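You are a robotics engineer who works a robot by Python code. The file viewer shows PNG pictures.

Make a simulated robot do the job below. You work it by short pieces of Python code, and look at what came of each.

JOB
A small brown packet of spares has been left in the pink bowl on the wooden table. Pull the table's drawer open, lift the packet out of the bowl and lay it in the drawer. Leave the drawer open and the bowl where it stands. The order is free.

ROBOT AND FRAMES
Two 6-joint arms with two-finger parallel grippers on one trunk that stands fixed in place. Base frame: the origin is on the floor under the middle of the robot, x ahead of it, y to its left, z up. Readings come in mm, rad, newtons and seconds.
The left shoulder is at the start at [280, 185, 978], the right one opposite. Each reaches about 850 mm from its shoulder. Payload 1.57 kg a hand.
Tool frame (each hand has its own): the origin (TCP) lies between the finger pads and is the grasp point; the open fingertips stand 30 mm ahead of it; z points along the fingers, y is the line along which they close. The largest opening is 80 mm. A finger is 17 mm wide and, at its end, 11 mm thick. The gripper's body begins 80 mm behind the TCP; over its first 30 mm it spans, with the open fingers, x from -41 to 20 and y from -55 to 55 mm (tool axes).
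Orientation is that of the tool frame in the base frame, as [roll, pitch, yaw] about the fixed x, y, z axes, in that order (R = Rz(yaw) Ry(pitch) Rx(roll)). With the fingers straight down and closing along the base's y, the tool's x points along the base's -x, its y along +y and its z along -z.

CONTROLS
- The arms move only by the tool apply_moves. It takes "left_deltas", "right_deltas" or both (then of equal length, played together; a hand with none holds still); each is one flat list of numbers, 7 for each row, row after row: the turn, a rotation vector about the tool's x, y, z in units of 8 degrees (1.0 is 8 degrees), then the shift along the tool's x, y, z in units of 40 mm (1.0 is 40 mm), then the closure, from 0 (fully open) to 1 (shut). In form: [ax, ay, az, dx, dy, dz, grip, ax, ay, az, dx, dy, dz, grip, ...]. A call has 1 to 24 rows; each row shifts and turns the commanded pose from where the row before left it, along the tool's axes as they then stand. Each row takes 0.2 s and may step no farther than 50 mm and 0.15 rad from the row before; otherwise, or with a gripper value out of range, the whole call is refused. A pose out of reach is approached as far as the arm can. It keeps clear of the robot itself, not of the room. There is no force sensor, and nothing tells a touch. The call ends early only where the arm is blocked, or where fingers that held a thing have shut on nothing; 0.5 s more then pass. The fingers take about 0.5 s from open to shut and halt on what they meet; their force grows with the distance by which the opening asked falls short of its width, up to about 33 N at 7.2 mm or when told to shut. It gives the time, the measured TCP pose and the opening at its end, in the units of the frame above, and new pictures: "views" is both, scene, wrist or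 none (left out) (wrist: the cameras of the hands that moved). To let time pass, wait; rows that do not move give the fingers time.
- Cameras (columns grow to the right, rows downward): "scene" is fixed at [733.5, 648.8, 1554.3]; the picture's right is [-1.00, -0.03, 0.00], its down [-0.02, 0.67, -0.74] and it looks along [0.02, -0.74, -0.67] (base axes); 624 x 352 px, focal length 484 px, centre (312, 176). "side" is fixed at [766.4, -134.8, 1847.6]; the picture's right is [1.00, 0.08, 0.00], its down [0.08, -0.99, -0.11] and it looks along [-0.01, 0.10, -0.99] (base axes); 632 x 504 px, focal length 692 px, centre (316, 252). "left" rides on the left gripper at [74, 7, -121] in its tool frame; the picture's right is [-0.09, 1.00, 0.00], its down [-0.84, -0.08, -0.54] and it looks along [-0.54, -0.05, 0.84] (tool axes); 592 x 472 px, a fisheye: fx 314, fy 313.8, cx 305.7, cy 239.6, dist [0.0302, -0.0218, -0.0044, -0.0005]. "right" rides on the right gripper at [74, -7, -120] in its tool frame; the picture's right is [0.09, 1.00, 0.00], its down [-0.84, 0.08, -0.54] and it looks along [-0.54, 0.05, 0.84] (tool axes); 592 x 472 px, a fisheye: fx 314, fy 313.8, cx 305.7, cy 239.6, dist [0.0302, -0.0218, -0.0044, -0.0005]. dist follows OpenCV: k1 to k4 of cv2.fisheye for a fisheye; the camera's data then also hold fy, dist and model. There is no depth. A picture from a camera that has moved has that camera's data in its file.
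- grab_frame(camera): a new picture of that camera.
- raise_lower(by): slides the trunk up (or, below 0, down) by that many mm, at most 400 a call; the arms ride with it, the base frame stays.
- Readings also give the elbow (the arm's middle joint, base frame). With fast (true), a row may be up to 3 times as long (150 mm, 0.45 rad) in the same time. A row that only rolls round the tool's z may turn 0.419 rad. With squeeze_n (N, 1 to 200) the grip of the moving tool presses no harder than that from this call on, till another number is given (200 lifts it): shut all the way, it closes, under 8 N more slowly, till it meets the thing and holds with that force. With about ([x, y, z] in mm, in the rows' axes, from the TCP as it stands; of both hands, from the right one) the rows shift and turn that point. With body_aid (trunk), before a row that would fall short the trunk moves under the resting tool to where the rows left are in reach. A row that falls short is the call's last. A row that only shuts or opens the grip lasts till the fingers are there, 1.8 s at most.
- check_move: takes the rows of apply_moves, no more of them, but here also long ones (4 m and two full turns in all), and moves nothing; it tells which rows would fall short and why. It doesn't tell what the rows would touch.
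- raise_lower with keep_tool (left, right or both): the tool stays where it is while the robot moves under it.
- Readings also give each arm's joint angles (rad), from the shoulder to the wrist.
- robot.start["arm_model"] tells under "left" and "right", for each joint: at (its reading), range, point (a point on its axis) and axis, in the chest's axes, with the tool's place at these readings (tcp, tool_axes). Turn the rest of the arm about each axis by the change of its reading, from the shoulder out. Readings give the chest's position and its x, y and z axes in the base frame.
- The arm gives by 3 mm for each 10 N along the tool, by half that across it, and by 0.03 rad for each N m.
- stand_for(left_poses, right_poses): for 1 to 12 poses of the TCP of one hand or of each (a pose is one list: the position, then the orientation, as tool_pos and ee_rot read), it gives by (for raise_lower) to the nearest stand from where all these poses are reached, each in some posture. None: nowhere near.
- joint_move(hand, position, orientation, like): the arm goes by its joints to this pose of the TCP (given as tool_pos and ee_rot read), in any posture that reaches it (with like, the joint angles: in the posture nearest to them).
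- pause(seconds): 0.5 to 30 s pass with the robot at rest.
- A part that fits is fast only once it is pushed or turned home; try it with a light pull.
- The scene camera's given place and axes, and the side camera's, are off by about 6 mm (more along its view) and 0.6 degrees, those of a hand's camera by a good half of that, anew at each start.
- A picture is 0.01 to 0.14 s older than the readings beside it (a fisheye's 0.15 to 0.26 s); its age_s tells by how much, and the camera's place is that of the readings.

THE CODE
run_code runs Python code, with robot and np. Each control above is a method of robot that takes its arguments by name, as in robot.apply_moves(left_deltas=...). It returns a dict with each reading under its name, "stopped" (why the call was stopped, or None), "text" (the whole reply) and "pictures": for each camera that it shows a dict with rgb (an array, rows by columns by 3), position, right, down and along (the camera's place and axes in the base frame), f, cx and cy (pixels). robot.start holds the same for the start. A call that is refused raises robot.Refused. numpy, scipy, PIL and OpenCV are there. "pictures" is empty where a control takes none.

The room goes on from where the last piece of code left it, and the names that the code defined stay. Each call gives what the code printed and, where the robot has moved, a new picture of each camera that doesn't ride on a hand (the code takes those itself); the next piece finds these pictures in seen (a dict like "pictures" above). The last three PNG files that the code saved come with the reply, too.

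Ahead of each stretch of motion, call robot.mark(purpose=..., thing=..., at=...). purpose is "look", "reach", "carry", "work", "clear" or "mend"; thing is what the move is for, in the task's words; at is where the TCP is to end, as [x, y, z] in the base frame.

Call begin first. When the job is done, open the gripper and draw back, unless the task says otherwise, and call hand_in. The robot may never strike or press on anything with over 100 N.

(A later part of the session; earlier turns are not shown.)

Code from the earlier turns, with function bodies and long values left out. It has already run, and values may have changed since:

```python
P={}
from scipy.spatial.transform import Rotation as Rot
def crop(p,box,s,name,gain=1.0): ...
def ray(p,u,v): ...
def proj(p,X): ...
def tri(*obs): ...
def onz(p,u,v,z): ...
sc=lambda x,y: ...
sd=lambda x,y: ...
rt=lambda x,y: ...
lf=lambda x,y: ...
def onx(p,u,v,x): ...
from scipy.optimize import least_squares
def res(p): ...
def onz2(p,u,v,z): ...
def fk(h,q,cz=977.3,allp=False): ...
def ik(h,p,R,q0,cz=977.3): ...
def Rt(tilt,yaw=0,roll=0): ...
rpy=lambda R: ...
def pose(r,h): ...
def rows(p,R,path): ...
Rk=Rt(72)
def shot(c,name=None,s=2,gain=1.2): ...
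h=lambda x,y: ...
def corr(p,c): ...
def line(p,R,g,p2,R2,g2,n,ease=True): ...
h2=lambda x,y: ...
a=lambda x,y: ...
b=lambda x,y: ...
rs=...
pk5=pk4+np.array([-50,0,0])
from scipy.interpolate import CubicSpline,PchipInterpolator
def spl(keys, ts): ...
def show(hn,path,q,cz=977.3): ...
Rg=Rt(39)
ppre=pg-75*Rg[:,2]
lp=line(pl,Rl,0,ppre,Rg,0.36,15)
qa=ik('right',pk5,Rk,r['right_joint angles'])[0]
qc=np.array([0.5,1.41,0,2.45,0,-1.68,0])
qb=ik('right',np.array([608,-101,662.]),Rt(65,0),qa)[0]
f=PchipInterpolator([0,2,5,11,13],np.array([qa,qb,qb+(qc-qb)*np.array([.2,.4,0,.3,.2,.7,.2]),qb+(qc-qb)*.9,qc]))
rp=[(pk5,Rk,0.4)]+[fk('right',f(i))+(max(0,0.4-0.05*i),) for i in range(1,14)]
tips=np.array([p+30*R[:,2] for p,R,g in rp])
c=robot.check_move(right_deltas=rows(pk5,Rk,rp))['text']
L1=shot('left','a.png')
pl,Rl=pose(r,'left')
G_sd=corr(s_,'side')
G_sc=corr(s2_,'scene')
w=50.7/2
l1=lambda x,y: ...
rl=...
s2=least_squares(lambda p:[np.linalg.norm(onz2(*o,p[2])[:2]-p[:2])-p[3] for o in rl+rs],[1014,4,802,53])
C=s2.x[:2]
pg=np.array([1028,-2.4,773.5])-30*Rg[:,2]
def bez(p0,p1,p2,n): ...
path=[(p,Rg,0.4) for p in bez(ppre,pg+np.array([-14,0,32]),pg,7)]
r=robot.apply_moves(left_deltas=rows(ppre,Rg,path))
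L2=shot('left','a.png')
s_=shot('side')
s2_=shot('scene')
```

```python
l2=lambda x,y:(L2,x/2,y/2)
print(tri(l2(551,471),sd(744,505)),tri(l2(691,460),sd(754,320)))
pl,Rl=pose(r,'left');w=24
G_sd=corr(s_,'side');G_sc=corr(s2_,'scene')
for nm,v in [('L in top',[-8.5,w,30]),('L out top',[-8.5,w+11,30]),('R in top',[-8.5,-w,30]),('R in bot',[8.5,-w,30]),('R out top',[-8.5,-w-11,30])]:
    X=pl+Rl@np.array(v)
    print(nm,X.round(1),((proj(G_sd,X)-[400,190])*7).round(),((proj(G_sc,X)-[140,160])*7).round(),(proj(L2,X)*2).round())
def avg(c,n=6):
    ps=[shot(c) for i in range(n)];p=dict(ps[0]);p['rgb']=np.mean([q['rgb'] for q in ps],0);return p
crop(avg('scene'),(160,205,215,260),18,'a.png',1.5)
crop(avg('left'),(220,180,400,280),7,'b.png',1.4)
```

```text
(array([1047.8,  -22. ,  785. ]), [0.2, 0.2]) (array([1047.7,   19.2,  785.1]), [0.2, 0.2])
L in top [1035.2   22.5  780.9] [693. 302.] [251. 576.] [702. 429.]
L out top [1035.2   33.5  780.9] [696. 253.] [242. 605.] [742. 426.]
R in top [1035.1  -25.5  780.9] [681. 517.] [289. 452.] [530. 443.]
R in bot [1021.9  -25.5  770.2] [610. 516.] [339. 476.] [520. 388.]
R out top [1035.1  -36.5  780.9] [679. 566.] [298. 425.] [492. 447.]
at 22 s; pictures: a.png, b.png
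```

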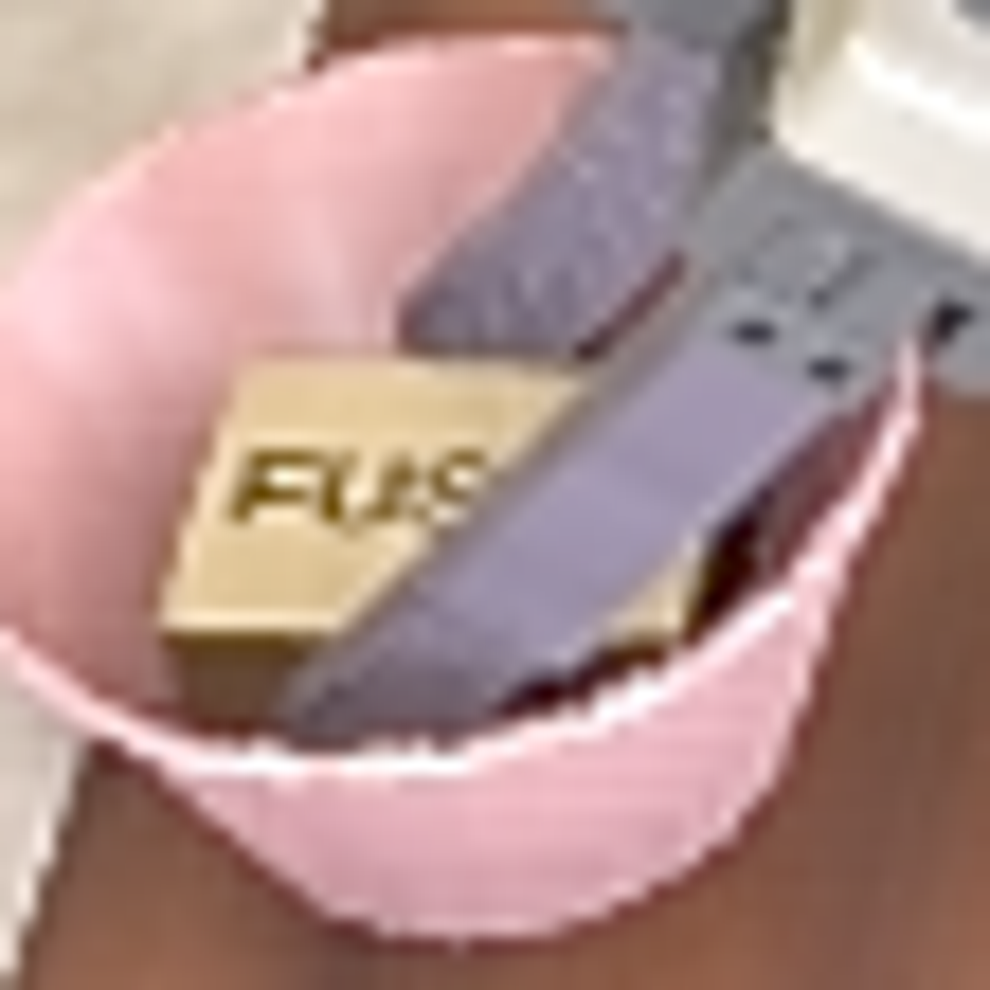

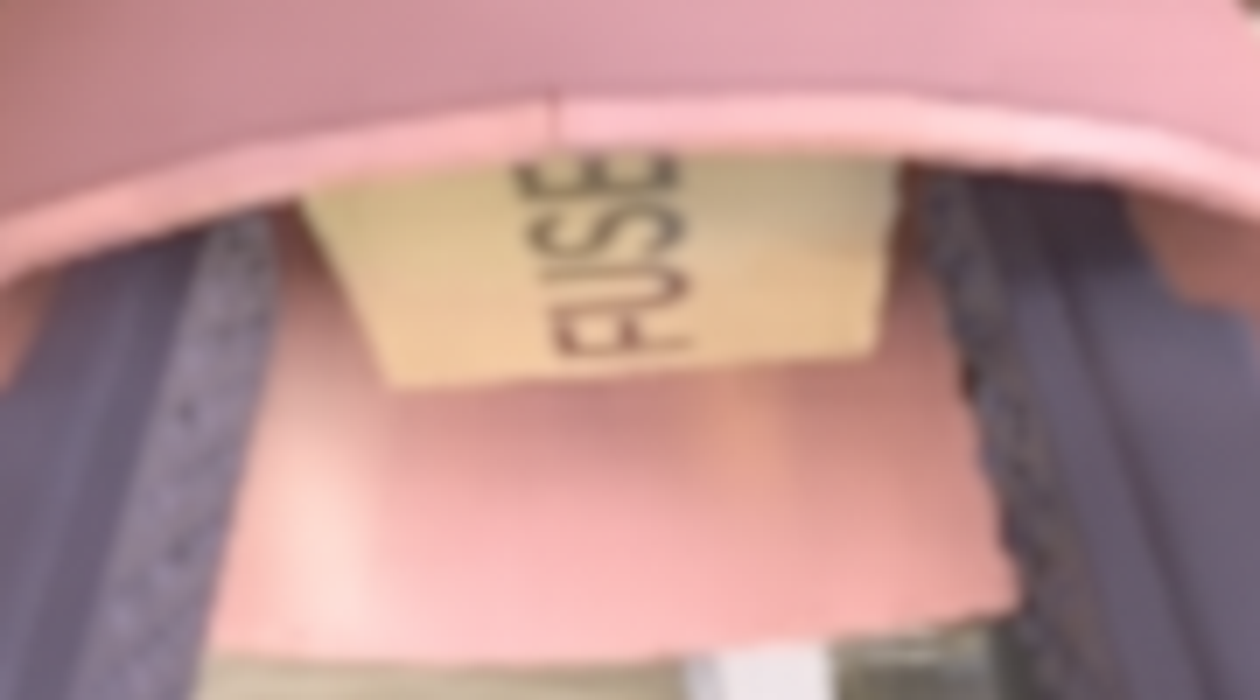

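```python
pg2=pg+np.array([0,0,-2.])
r=robot.apply_moves(left_deltas=rows(pg,Rg,[(pg2,Rg,0.45),(pg2,Rg,1.0)]),squeeze_n=16)
print(r['left_tool_pos'],r['left_ee_rot'],r['left_opening'],r['stopped'])
rg=r
ph=np.array([860,-143,752.]);Rp=Rt(39,-12)
cp=spl([[*pg2,39,0,1],[1008,-2.4,808,39,0,1],[1002,-2.4,856,39,0,1],[975,-10,878,39,-1,1],[905,-70,862,39,-6,1],[866,-130,795,39,-11,1],[*ph,39,-12,1]],[0,2,5,7,10,14,17])
show('left',cp,r['left_joint angles'])
print(robot.check_move(left_deltas=rows(pg2,Rg,cp+[(np.array([880,-146,672]),Rp,1)]))['text'])
L3=shot('left','a.png')
```

```text
[1008.9, -1.8, 796.5] [-3.141, 0.683, -3.14] 39.1 None
[1009.   -2.  800.] tip [1028.   -2.  777.] [-0.31  1.32  0.    0.55 -0.32  0.65  0.5 ] 0.0 el [ 592.   85. 1025.] wr [867.  -2. 975.]
[1008.   -2.  808.] tip [1027.   -2.  785.] [-0.31  1.3   0.    0.56 -0.32  0.65  0.5 ] 0.0 el [ 591.   86. 1032.] wr [866.  -2. 983.]
[1007.   -2.  822.] tip [1026.   -2.  798.] [-0.31  1.27  0.    0.57 -0.32  0.66  0.5 ] 0.0 el [ 589.   86. 1041.] wr [865.  -2. 996.]
[1005.   -2.  840.] tip [1024.   -2.  817.] [-0.31  1.23  0.    0.59 -0.31  0.68  0.49] 0.0 el [ 586.   86. 1053.] wr [ 863.   -2. 1015.]
[1002.   -2.  856.] tip [1021.   -2.  833.] [-0.31  1.19  0.    0.62 -0.31  0.7   0.48] 0.0 el [ 583.   87. 1066.] wr [ 860.   -2. 1031.]
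[992.  -5. 870.] tip [1011.   -5.  847.] [-0.32  1.11  0.    0.73 -0.32  0.66  0.5 ] 0.0 el [ 575.   87. 1091.] wr [ 850.   -4. 1045.]
[975. -10. 878.] tip [994. -10. 855.] [-0.33  1.03  0.    0.89 -0.35  0.6   0.54] 0.0 el [ 563.   86. 1117.] wr [ 833.   -8. 1053.]
[953. -24. 876.] tip [971. -25. 852.] [-0.37  0.95  0.    1.04 -0.41  0.53  0.62] 0.0 el [ 549.   81. 1138.] wr [ 811.  -19. 1050.]
[926. -48. 870.] tip [944. -50. 846.] [-0.42  0.9   0.    1.18 -0.49  0.46  0.72] 0.0 el [ 535.   72. 1154.] wr [ 784.  -38. 1045.]
[905. -70. 862.] tip [924. -72. 839.] [-0.46  0.87  0.    1.26 -0.56  0.42  0.8 ] 0.0 el [ 526.   63. 1161.] wr [ 764.  -55. 1037.]
[892. -88. 850.] tip [910. -90. 827.] [-0.49  0.88  0.    1.3  -0.63  0.39  0.88] 0.0 el [ 522.   54. 1161.] wr [ 751.  -69. 1025.]
[ 880. -105.  832.] tip [ 899. -108.  809.] [-0.53  0.9   0.    1.32 -0.71  0.36  0.97] 0.0 el [ 521.   44. 1155.] wr [ 740.  -83. 1007.]
[ 871. -120.  813.] tip [ 890. -124.  789.] [-0.55  0.93  0.    1.33 -0.8   0.33  1.07] 0.0 el [ 522.   35. 1146.] wr [732. -95. 988.]
[ 866. -130.  795.] tip [ 885. -134.  772.] [-0.57  0.96  0.    1.33 -0.87  0.31  1.15] 0.0 el [ 524.   28. 1136.] wr [ 727. -103.  970.]
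[ 863. -136.  780.] tip [ 882. -140.  757.] [-0.58  0.99  0.    1.33 -0.94  0.29  1.22] 0.0 el [ 526.   23. 1127.] wr [ 724. -108.  955.]
[ 861. -141.  766.] tip [ 879. -145.  742.] [-0.59  1.02  0.    1.32 -1.    0.28  1.29] 0.0 el [ 528.   18. 1118.] wr [ 722. -112.  940.]
[ 860. -143.  752.] tip [ 878. -147.  729.] [-0.59  1.05  0.    1.31 -1.07  0.27  1.36] 0.0 el [ 531.   15. 1110.] wr [ 721. -114.  927.]
every row is in reach
at 23 s; pictures: scene, side, a.png
```

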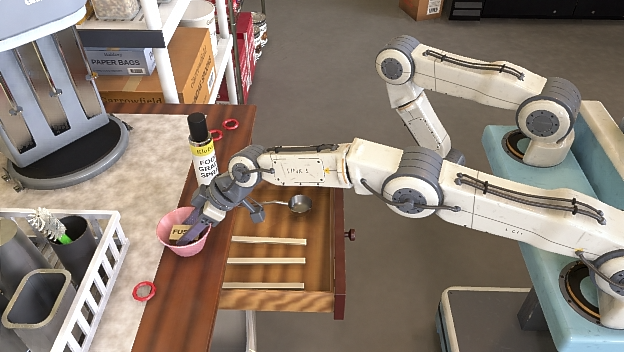

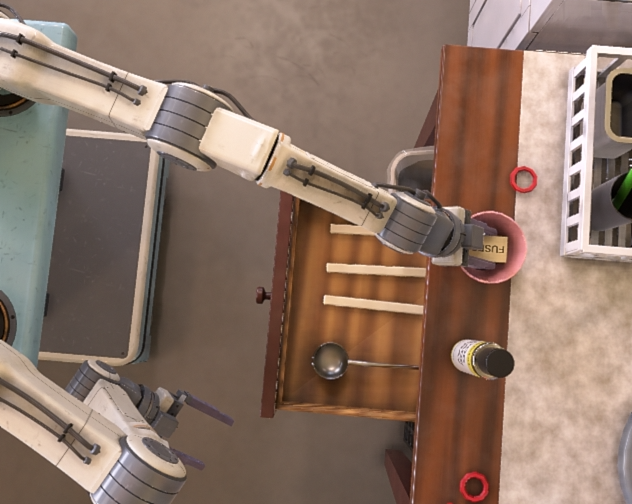

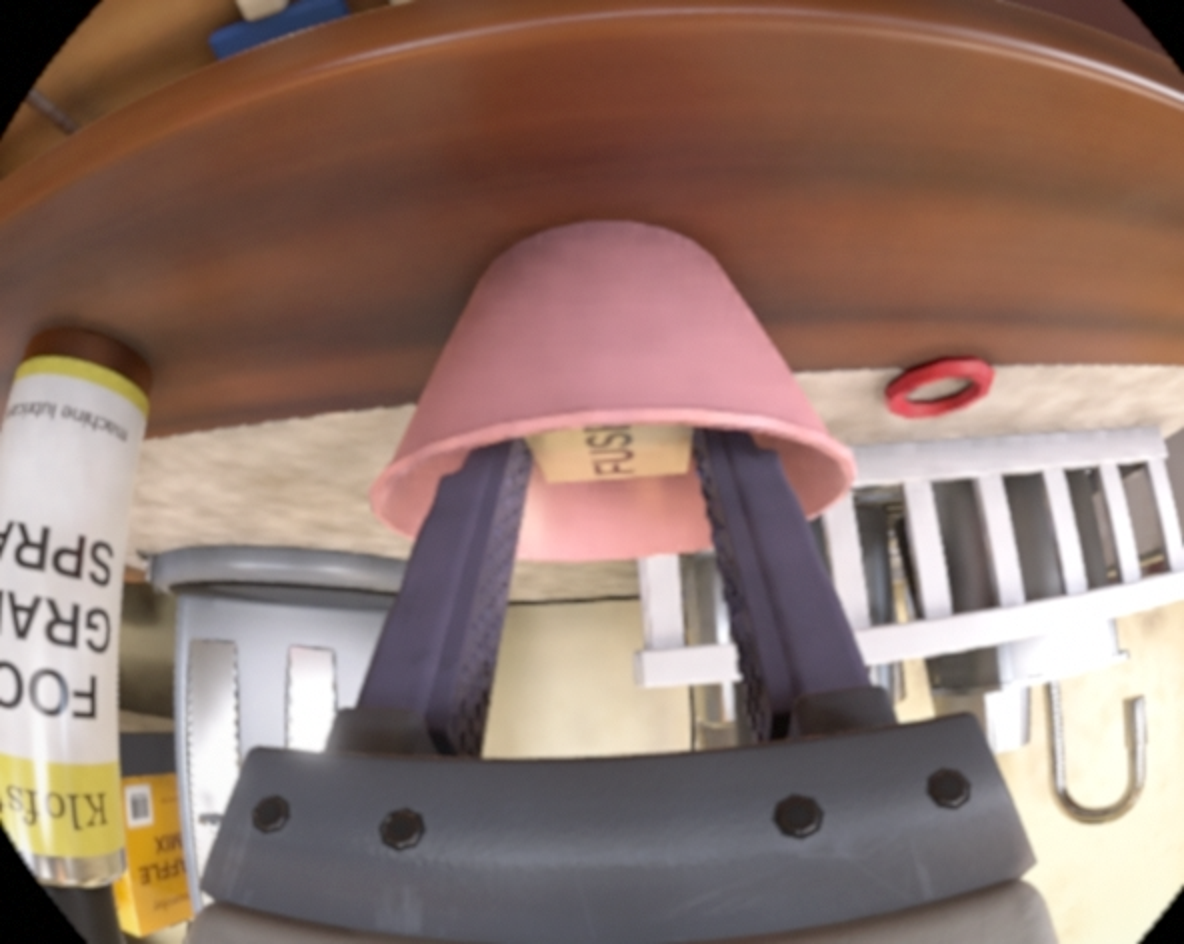

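```python
robot.mark(purpose='carry',thing="the brown packet of spares",at=cp[5][0].tolist())
r=robot.apply_moves(left_deltas=rows(pg2,Rg,cp[:6]))
print(r['left_tool_pos'],r['left_ee_rot'],r['left_opening'],r['stopped'])
L4=shot('left','a.png')
s_=avg('side',3);crop(s_,(400,180,550,300),7,'b.png',1.3)
s2_=avg('scene',4);crop(s2_,(140,170,240,270),10,'c.png',1.4)
```

```text
[991.6, -4.1, 872.5] [-3.14, 0.681, 3.14] 39.1 None
at 25 s; pictures: scene, side, a.png, b.png, c.png
```

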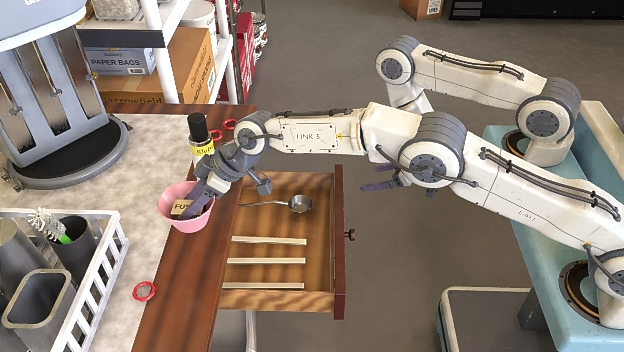

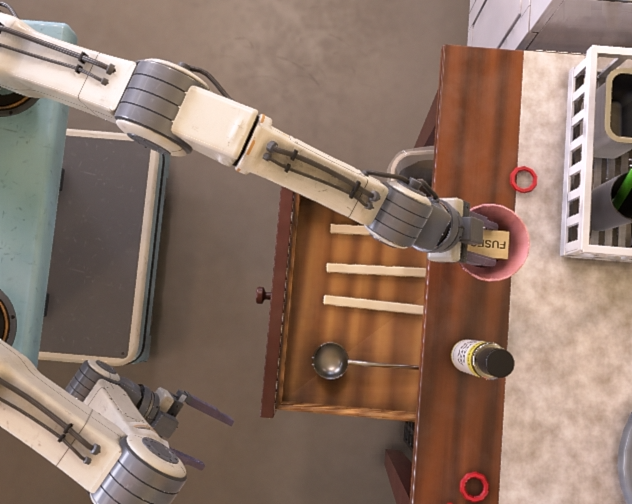

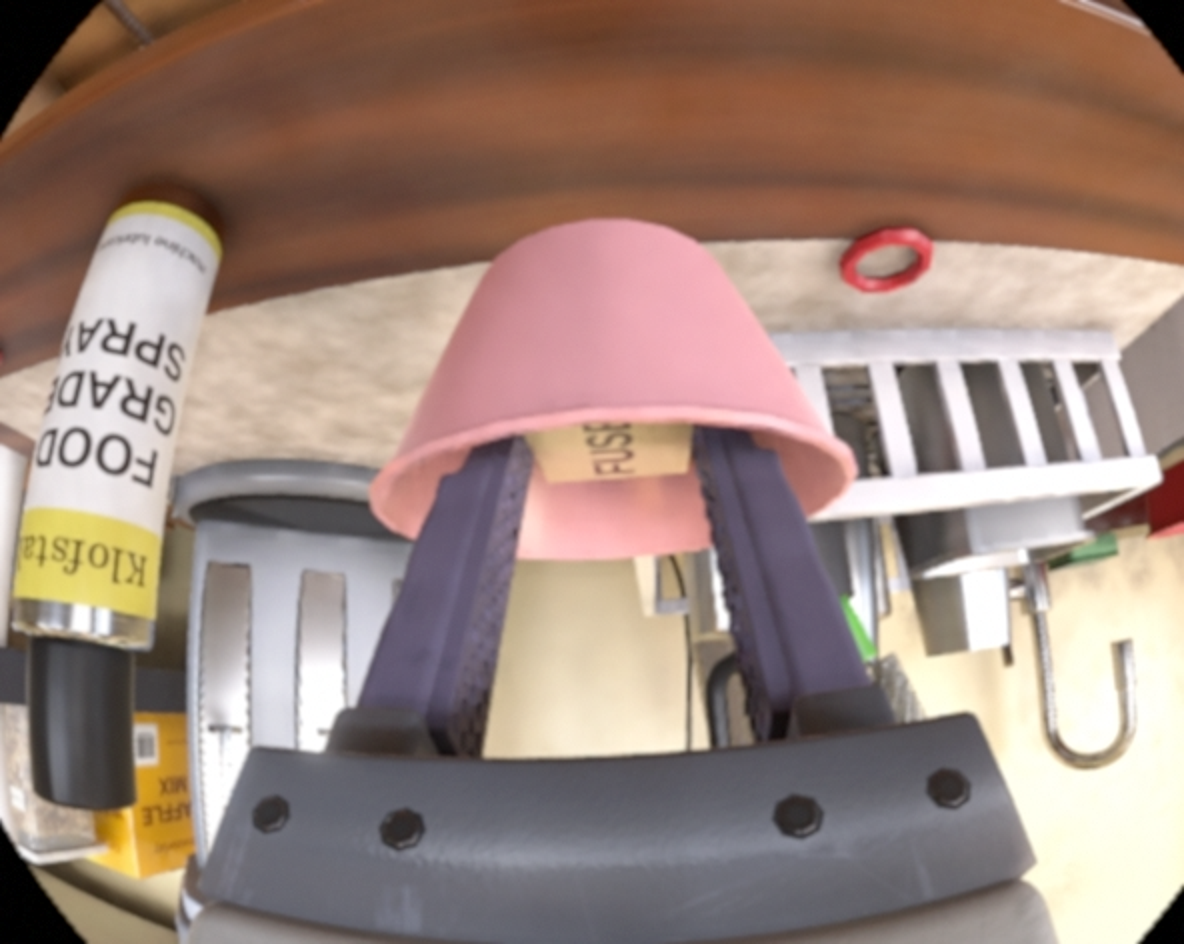

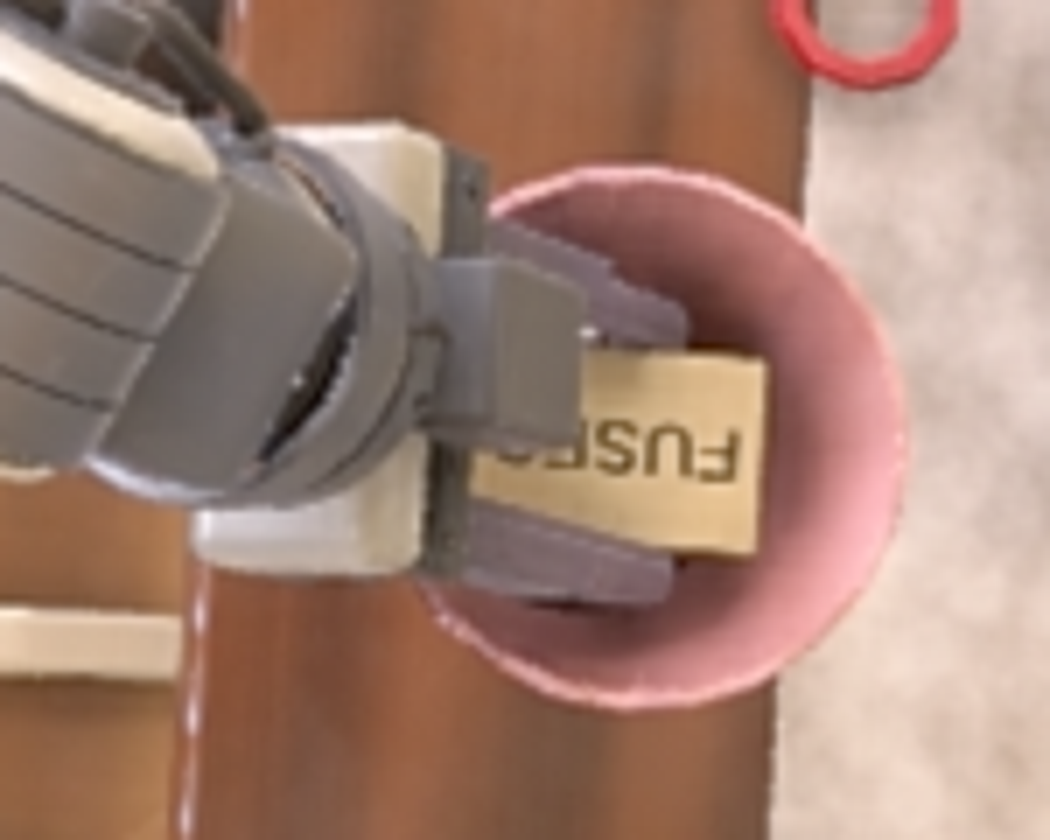

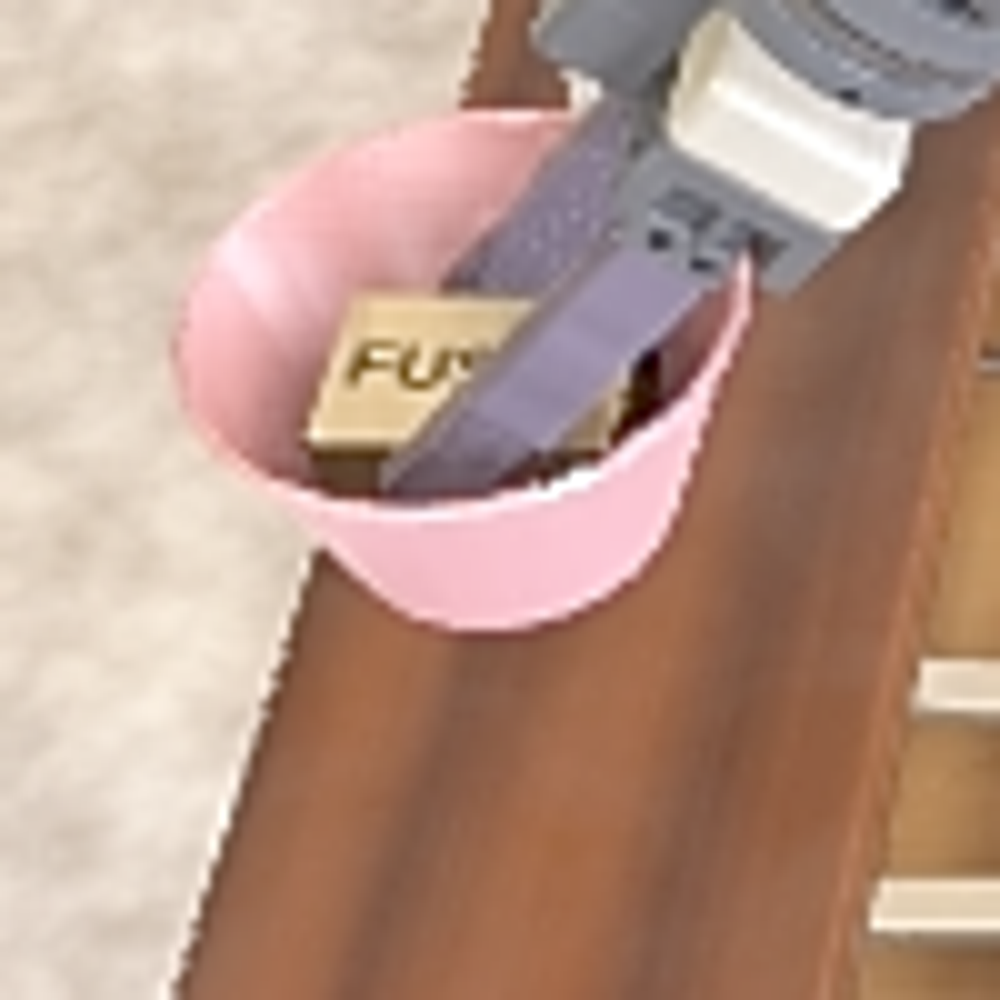

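```python
pc,Rc,_=cp[5]
pd=pg2+np.array([0,0.7,0.5])
path=[(p,Rg,1.0) for p in bez(pc,pd+np.array([-1,0,45]),pd,8)]
robot.mark(purpose='mend',thing="the pink bowl",at=pd.tolist())
r=robot.apply_moves(left_deltas=rows(pc,Rc,path))
print(r['text'])
L5=shot('left','a.png')
s_=avg('side',3);crop(s_,(400,190,550,300),7,'b.png',1.3)
s2_=avg('scene',4);crop(s2_,(140,160,300,280),7,'c.png',1.3)
```

```text
t: 26.7
left_tool_pos: [1008.6, -0.8, 798.1]
left_ee_rot: [-3.14, 0.682, 3.141]
left_opening: 39.1
left_joint angles: [-0.307, 1.323, 0.0, 0.548, -0.323, 0.639, 0.504]
left_elbow: [592.8, 85.6, 1021.3]
right_tool_pos: [586.2, -353.8, 622.4]
right_ee_rot: [3.141, 0.959, 2.643]
right_opening: 79.8
right_joint angles: [0.513, 1.41, 0.0, 2.449, -0.012, -1.677, -0.009]
right_elbow: [570.6, -346.2, 995.4]
left joints allow a turn about the tool's z of: [3.491, -2.443]
trunk travel left (down, up): [-573.0, 417.0]
chest position: [279.9, -0.2, 977.3]
chest axes: [[1.0, 0.0, 0.0], [0.0, 1.0, 0.0], [0.0, 0.0, 1.0]]
at 27 s; pictures: scene, side, a.png, b.png, c.png
```

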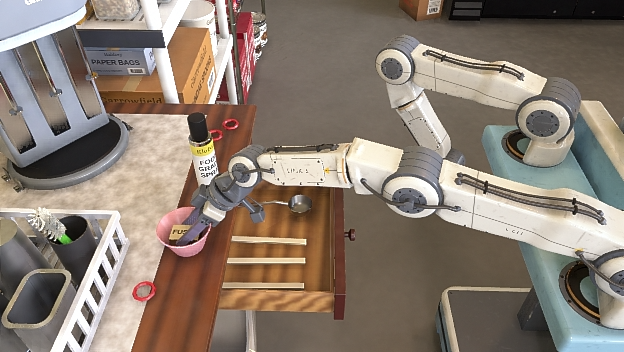

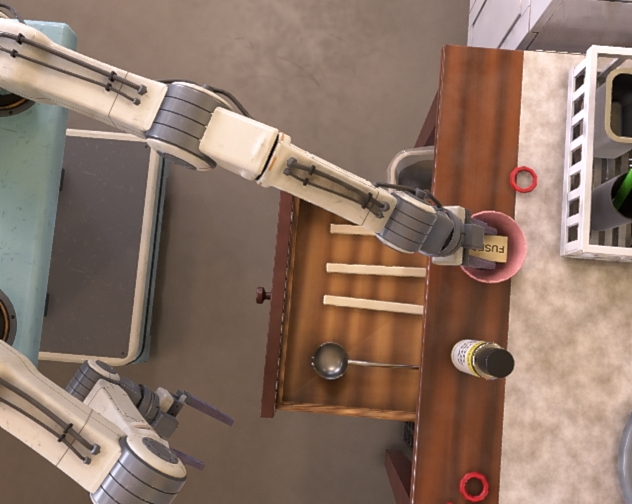

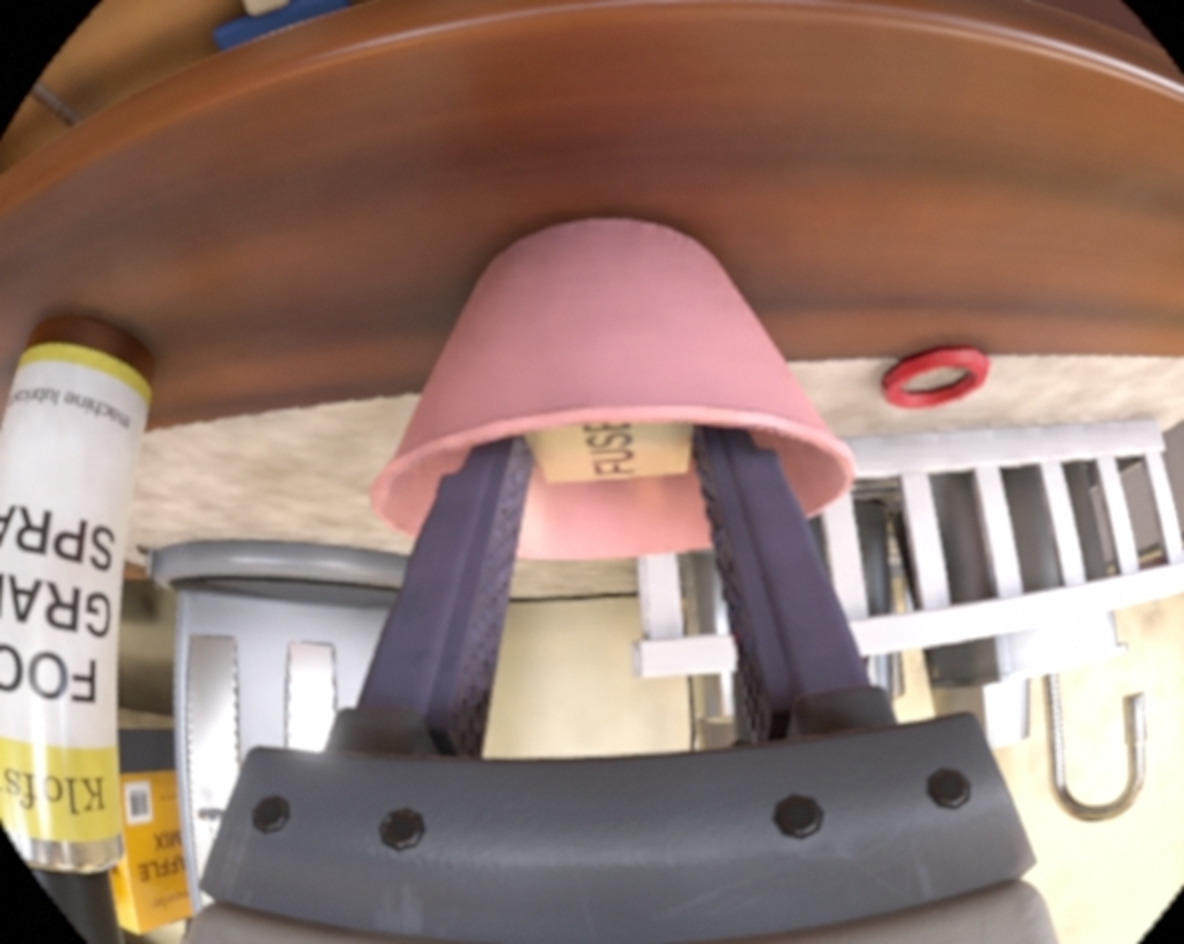

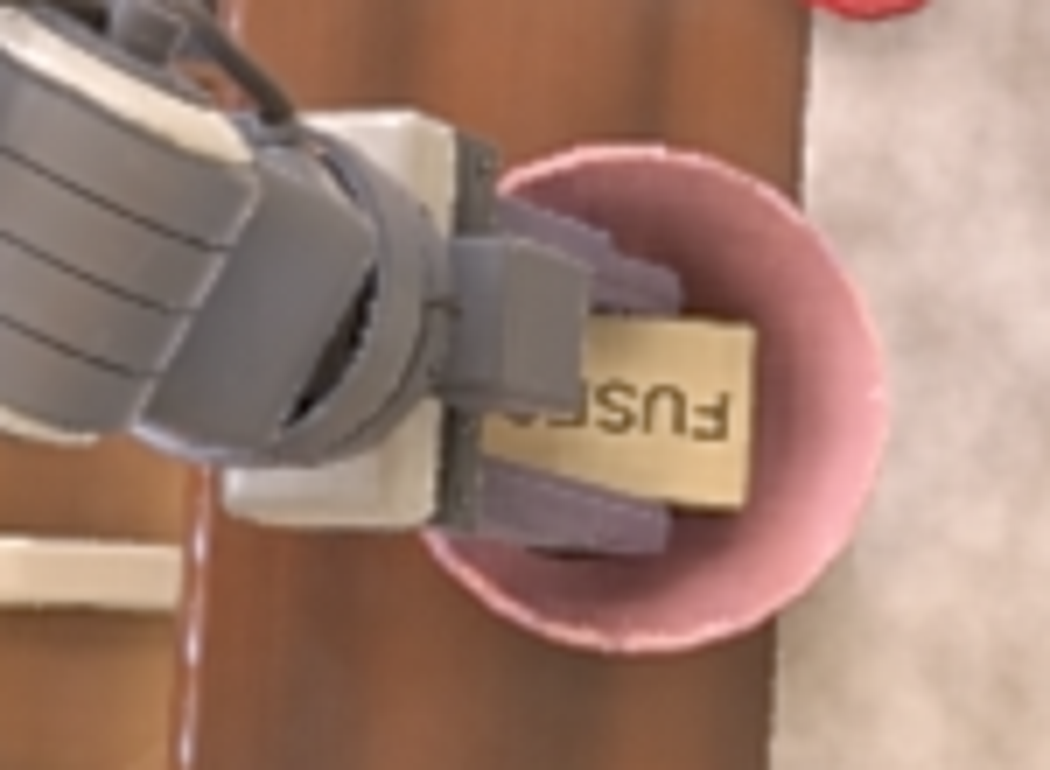

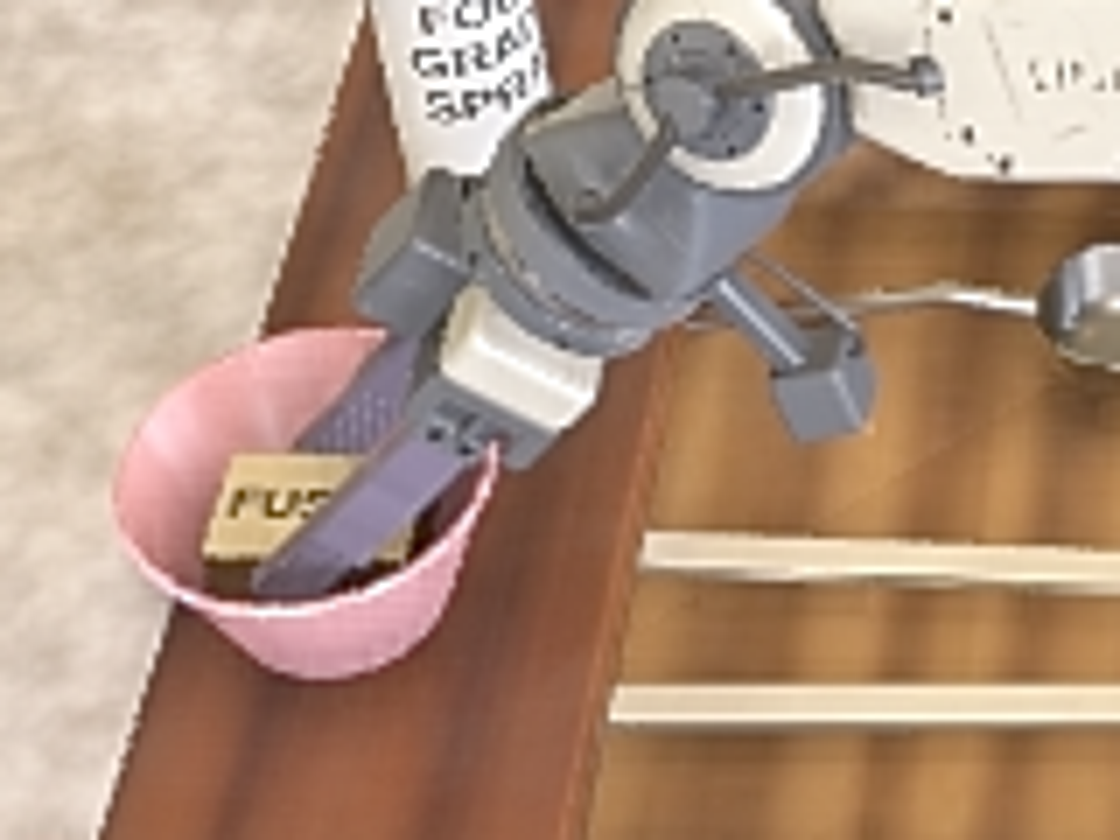

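```python
print('can top',tri((P['side'],499,362.5),(P['scene'],196.5,118)))
print('can base',onz(P['side'],468,357,749),onz(*sc(560,115),749))
can=tri((P['side'],499,362.5),(P['scene'],196.5,118))[0]
from scipy.spatial import cKDTree
def box(x0,x1,y0,y1,z0,z1,d=4):
    g=np.meshgrid(*[np.linspace(a,b,max(2,int((b-a)/d)+1)) for a,b in ((x0,x1),(y0,y1),(z0,z1))]);return np.c_[g[0].ravel(),g[1].ravel(),g[2].ravel()]
def cyl(rad,z0,z1):
    return np.array([[rad*np.cos(t),rad*np.sin(t),z] for t in np.linspace(0,6.28,40) for z in np.arange(z0,z1+1,5)])
def hand(op,cy):
    w=op/2
    fing=np.vstack([box(-8.5,8.5,w,w+11,-3,30),box(-8.5,8.5,-w-11,-w,-3,30),box(-11,11,w,w+15,-80,-3),box(-11,11,-w-15,-w,-80,-3)])
    body=np.vstack([box(-20,20,-46,46,-128,-80),box(-43,-20,-18,18,-118,-78),cyl(37,-200,-128),box(-35,35,-48,48,-260,-190,8),box(58,100,cy-14,cy+14,-152,-112),box(35,70,cy-6,cy+6,-155,-135)])
    return fing,body
T=lambda X,p,R:X@R.T+p
Lf,Lb=hand(39,7);Rf,Rb=hand(0,-7)
pl,Rl=pose(r,'left')
Lall=cKDTree(np.vstack([T(np.vstack([Lf,Lb]),pl+np.array([0,0,dz]),Rl) for dz in (0,20,40,60)]))
Can=cKDTree(cyl(26,749,int(can[2]))+[can[0],can[1],0])
for tilt in (62,70,78):
  for yaw in (25,32,40):
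    for roll in (0,-30,30):
        R=Rt(tilt,yaw,roll);p=np.array([1018,-57,807.])-R@np.array([8.5,0,30])
        q,e=ik('right',p,R,[0,1,0,1.2,0.5,-.7,-.5])
        print(tilt,yaw,roll,'fing-left %.0f body-left %.0f can %.0f'%(Lall.query(T(Rf,p,R))[0].min(),Lall.query(T(Rb,p,R))[0].min(),Can.query(T(np.vstack([Rf,Rb]),p,R))[0].min()),'minz %.0f'%T(Rb,p,R)[:,2].min(),q.round(2),round(e))
```

```text
can top (array([1002.3, -168.8,  954.9]), [1.9, 1.9])
can base [1005.3 -172.4  749. ] [1007.2 -175.6  749. ]
62 25 0 fing-left 11 body-left 4 can 28 minz 793 [-0.06  1.05  0.    1.28 -0.96 -0.4   0.74] 0
62 25 -30 fing-left 6 body-left 6 can 31 minz 801 [-0.07  1.05  0.    1.29 -0.93 -0.4   0.19] 0
62 25 30 fing-left 13 body-left 9 can 28 minz 794 [-0.06  1.06  0.    1.27 -0.97 -0.41  1.27] 0
62 32 0 fing-left 10 body-left 16 can 16 minz 793 [-0.02  1.09  0.    1.2  -1.27 -0.49  0.95] 0
62 32 -30 fing-left 5 body-left 17 can 19 minz 801 [-0.03  1.08  0.    1.22 -1.24 -0.49  0.4 ] 0
62 32 30 fing-left 13 body-left 21 can 14 minz 794 [-0.01  1.1   0.    1.19 -1.28 -0.5   1.49] 0
62 40 0 fing-left 10 body-left 29 can 4 minz 793 [ 0.02  1.15  0.    1.06 -1.54 -0.62  1.14] 0
62 40 -30 fing-left 5 body-left 29 can 5 minz 801 [ 0.02  1.14  0.    1.09 -1.51 -0.62  0.59] 0
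62 40 30 fing-left 13 body-left 34 can 2 minz 794 [ 0.03  1.16  0.    1.04 -1.55 -0.63  1.68] 0
70 25 0 fing-left 11 body-left 11 can 32 minz 770 [-0.05  1.08  0.    1.35 -0.68 -0.59  0.45] 0
70 25 -30 fing-left 5 body-left 11 can 36 minz 778 [-0.06  1.08  0.    1.36 -0.66 -0.6  -0.09] 0
70 25 30 fing-left 13 body-left 17 can 32 minz 771 [-0.05  1.09  0.    1.34 -0.69 -0.6   0.98] 0
70 32 0 fing-left 10 body-left 22 can 20 minz 770 [-0.01  1.12  0.    1.26 -0.96 -0.65  0.64] 0
70 32 -30 fing-left 5 body-left 23 can 23 minz 778 [-0.01  1.11  0.    1.28 -0.94 -0.65  0.1 ] 0
70 32 30 fing-left 13 body-left 29 can 18 minz 771 [ 0.    1.13  0.    1.25 -0.98 -0.65  1.18] 0
70 40 0 fing-left 10 body-left 36 can 6 minz 770 [ 0.04  1.18  0.    1.13 -1.25 -0.73  0.85] 0
70 40 -30 fing-left 6 body-left 36 can 8 minz 778 [ 0.04  1.17  0.    1.15 -1.23 -0.73  0.3 ] 0
70 40 30 fing-left 13 body-left 42 can 4 minz 771 [ 0.05  1.19  0.    1.11 -1.27 -0.73  1.39] 0
78 25 0 fing-left 11 body-left 25 can 37 minz 747 [-0.05  1.14  0.    1.37 -0.55 -0.79  0.32] 0
78 25 -30 fing-left 6 body-left 20 can 40 minz 756 [-0.05  1.14  0.    1.38 -0.54 -0.8  -0.21] 0
78 25 30 fing-left 13 body-left 26 can 35 minz 749 [-0.04  1.15  0.    1.36 -0.56 -0.79  0.85] 0
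78 32 0 fing-left 11 body-left 33 can 24 minz 747 [ 0.01  1.17  0.    1.29 -0.8  -0.82  0.48] 0
78 32 -30 fing-left 6 body-left 30 can 26 minz 756 [-0.    1.17  0.    1.3  -0.78 -0.82 -0.06] 0
78 32 30 fing-left 13 body-left 37 can 22 minz 749 [ 0.01  1.18  0.    1.27 -0.81 -0.82  1.01] 0
78 40 0 fing-left 11 body-left 45 can 9 minz 747 [ 0.06  1.23  0.    1.14 -1.07 -0.87  0.67] 0
78 40 -30 fing-left 7 body-left 43 can 11 minz 756 [ 0.05  1.22  0.    1.16 -1.05 -0.87  0.13] 0
78 40 30 fing-left 14 body-left 50 can 6 minz 749 [ 0.06  1.24  0.    1.12 -1.08 -0.87  1.21] 0
at 27 s; pictures: none, as the robot has not moved
```

```python
Rh=Rt(72,30);phold=np.array([1018,-57,807.])-Rh@np.array([8.5,0,30])
phpre=phold+np.array([-26,-17,10.])
q0=np.array(r['right_joint angles'])
qh=ik('right',phpre,Rh,[0,1.1,0,1.3,-.8,-.7,.5])[0]
qm2=ik('right',phold+np.array([-120,-110,28.]),Rt(72,20),qh)[0]
qm1=np.array([0.47,0.88,0,2.28,-0.12,-1.33,0.06])
print(qm2.round(2),qh.round(2))
f=PchipInterpolator([0,1,8,17,22,23],np.array([q0,q0+(qm1-q0)*.08,qm1,qm2,qm2+(qh-qm2)*.92,qh]))
hp=[fk('right',f(i))+(min(1,i/12),) for i in range(1,24)]
prc,Rrc,_=rp[-1]
Env=cKDTree(np.vstack([box(687,934,-296,96,620,722,8),box(934,1100,-520,330,722,750,8)]))
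L0=cKDTree(T(np.vstack([Lf,Lb]),pl,Rl))
pp,RR=prc,Rrc
for p,R,g in hp:
    X=T(np.vstack(hand(80*(1-g),-7)),p,R)
    print(p.round(),'step %.0f %.3f'%(np.linalg.norm(p-pp),Rot.from_matrix(RR.T@R).magnitude()),'env %.0f left %.0f can %.0f'%(Env.query(X)[0].min(),L0.query(X)[0].min(),Can.query(X)[0].min()));pp,RR=p,R
print(robot.check_move(right_deltas=rows(prc,Rrc,hp))['text'])
```

```text
[ 0.17  0.8   0.    1.97 -0.62 -0.94  0.23] [ 0.02  1.03  0.    1.46 -0.81 -0.74  0.48]
[ 602. -360.  633.] step 19 0.029 env 51 left 417 can 383
[ 623. -367.  651.] step 29 0.045 env 48 left 407 can 364
[ 649. -377.  676.] step 37 0.058 env 44 left 393 can 342
[ 676. -387.  707.] step 42 0.064 env 45 left 380 can 321
[ 702. -394.  740.] step 43 0.063 env 52 left 368 can 305
[ 724. -399.  772.] step 39 0.056 env 67 left 352 can 294
[ 743. -401.  797.] step 31 0.043 env 78 left 338 can 284
[ 757. -398.  810.] step 19 0.030 env 70 left 329 can 275
[ 771. -389.  815.] step 17 0.043 env 62 left 317 can 261
[ 786. -372.  820.] step 23 0.066 env 52 left 300 can 240
[ 802. -349.  824.] step 29 0.083 env 44 left 278 can 214
[ 817. -321.  828.] step 32 0.094 env 42 left 254 can 184
[ 831. -290.  832.] step 34 0.100 env 46 left 228 can 153
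[ 843. -259.  836.] step 34 0.100 env 51 left 201 can 124
[ 854. -229.  841.] step 32 0.094 env 56 left 173 can 102
[ 864. -202.  846.] step 29 0.082 env 63 left 142 can 85
[ 876. -180.  852.] step 26 0.065 env 70 left 116 can 68
[ 892. -161.  856.] step 25 0.050 env 73 left 94 can 52
[ 912. -142.  853.] step 28 0.041 env 70 left 72 can 39
[ 934. -124.  846.] step 29 0.033 env 64 left 54 can 35
[ 951. -107.  840.] step 25 0.025 env 57 left 45 can 39
[963. -95. 836.] step 18 0.018 env 53 left 35 can 43
[970. -87. 834.] step 10 0.011 env 52 left 27 can 45
every row is in reach
at 27 s; pictures: scene, side
```

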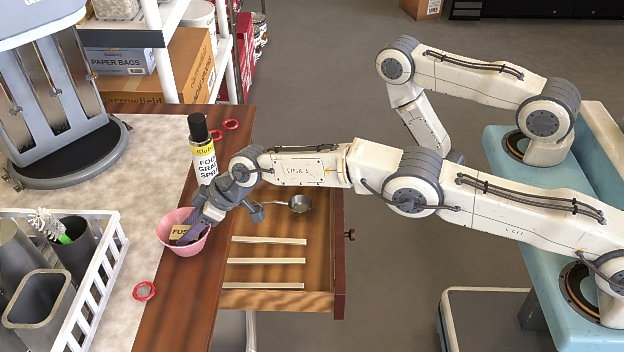

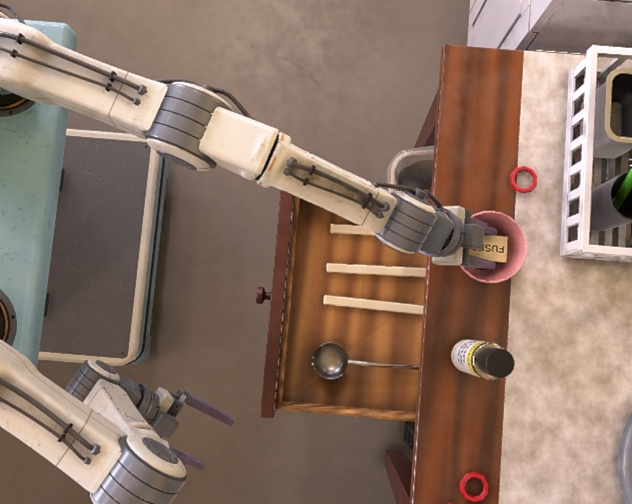

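```python
robot.mark(purpose='reach',thing="the pink bowl (hold it down by its rim)",at=phpre.tolist())
r=robot.apply_moves(right_deltas=rows(prc,Rrc,hp))
print(phpre,rpy(Rh),r['text'])
R5=shot('right','a.png');L6=shot('left','b.png')
s_=avg('side',3);crop(s_,(360,190,550,390),5,'c.png',1.3)
```

```text
[969.56556772 -86.95252552 834.35449022] [3.1415926535897927, 1.2566370614359172, -2.6179938779914944] t: 31.9
left_tool_pos: [1008.4, -1.1, 798.1]
left_ee_rot: [3.141, 0.682, 3.141]
left_opening: 39.1
left_joint angles: [-0.307, 1.323, 0.0, 0.548, -0.323, 0.639, 0.504]
left_elbow: [592.8, 85.6, 1021.3]
right_tool_pos: [968.8, -87.4, 833.6]
right_ee_rot: [3.14, 1.255, -2.618]
right_opening: 0.1
right_joint angles: [0.019, 1.033, 0.0, 1.464, -0.817, -0.744, 0.478]
right_elbow: [579.7, -194.1, 1115.7]
right joints allow a turn about the tool's z of: [2.443, -3.491]
trunk travel left (down, up): [-573.0, 417.0]
chest position: [279.9, -0.2, 977.3]
chest axes: [[1.0, 0.0, 0.0], [0.0, 1.0, 0.0], [0.0, 0.0, 1.0]]
at 32 s; pictures: scene, side, a.png, b.png, c.png
```

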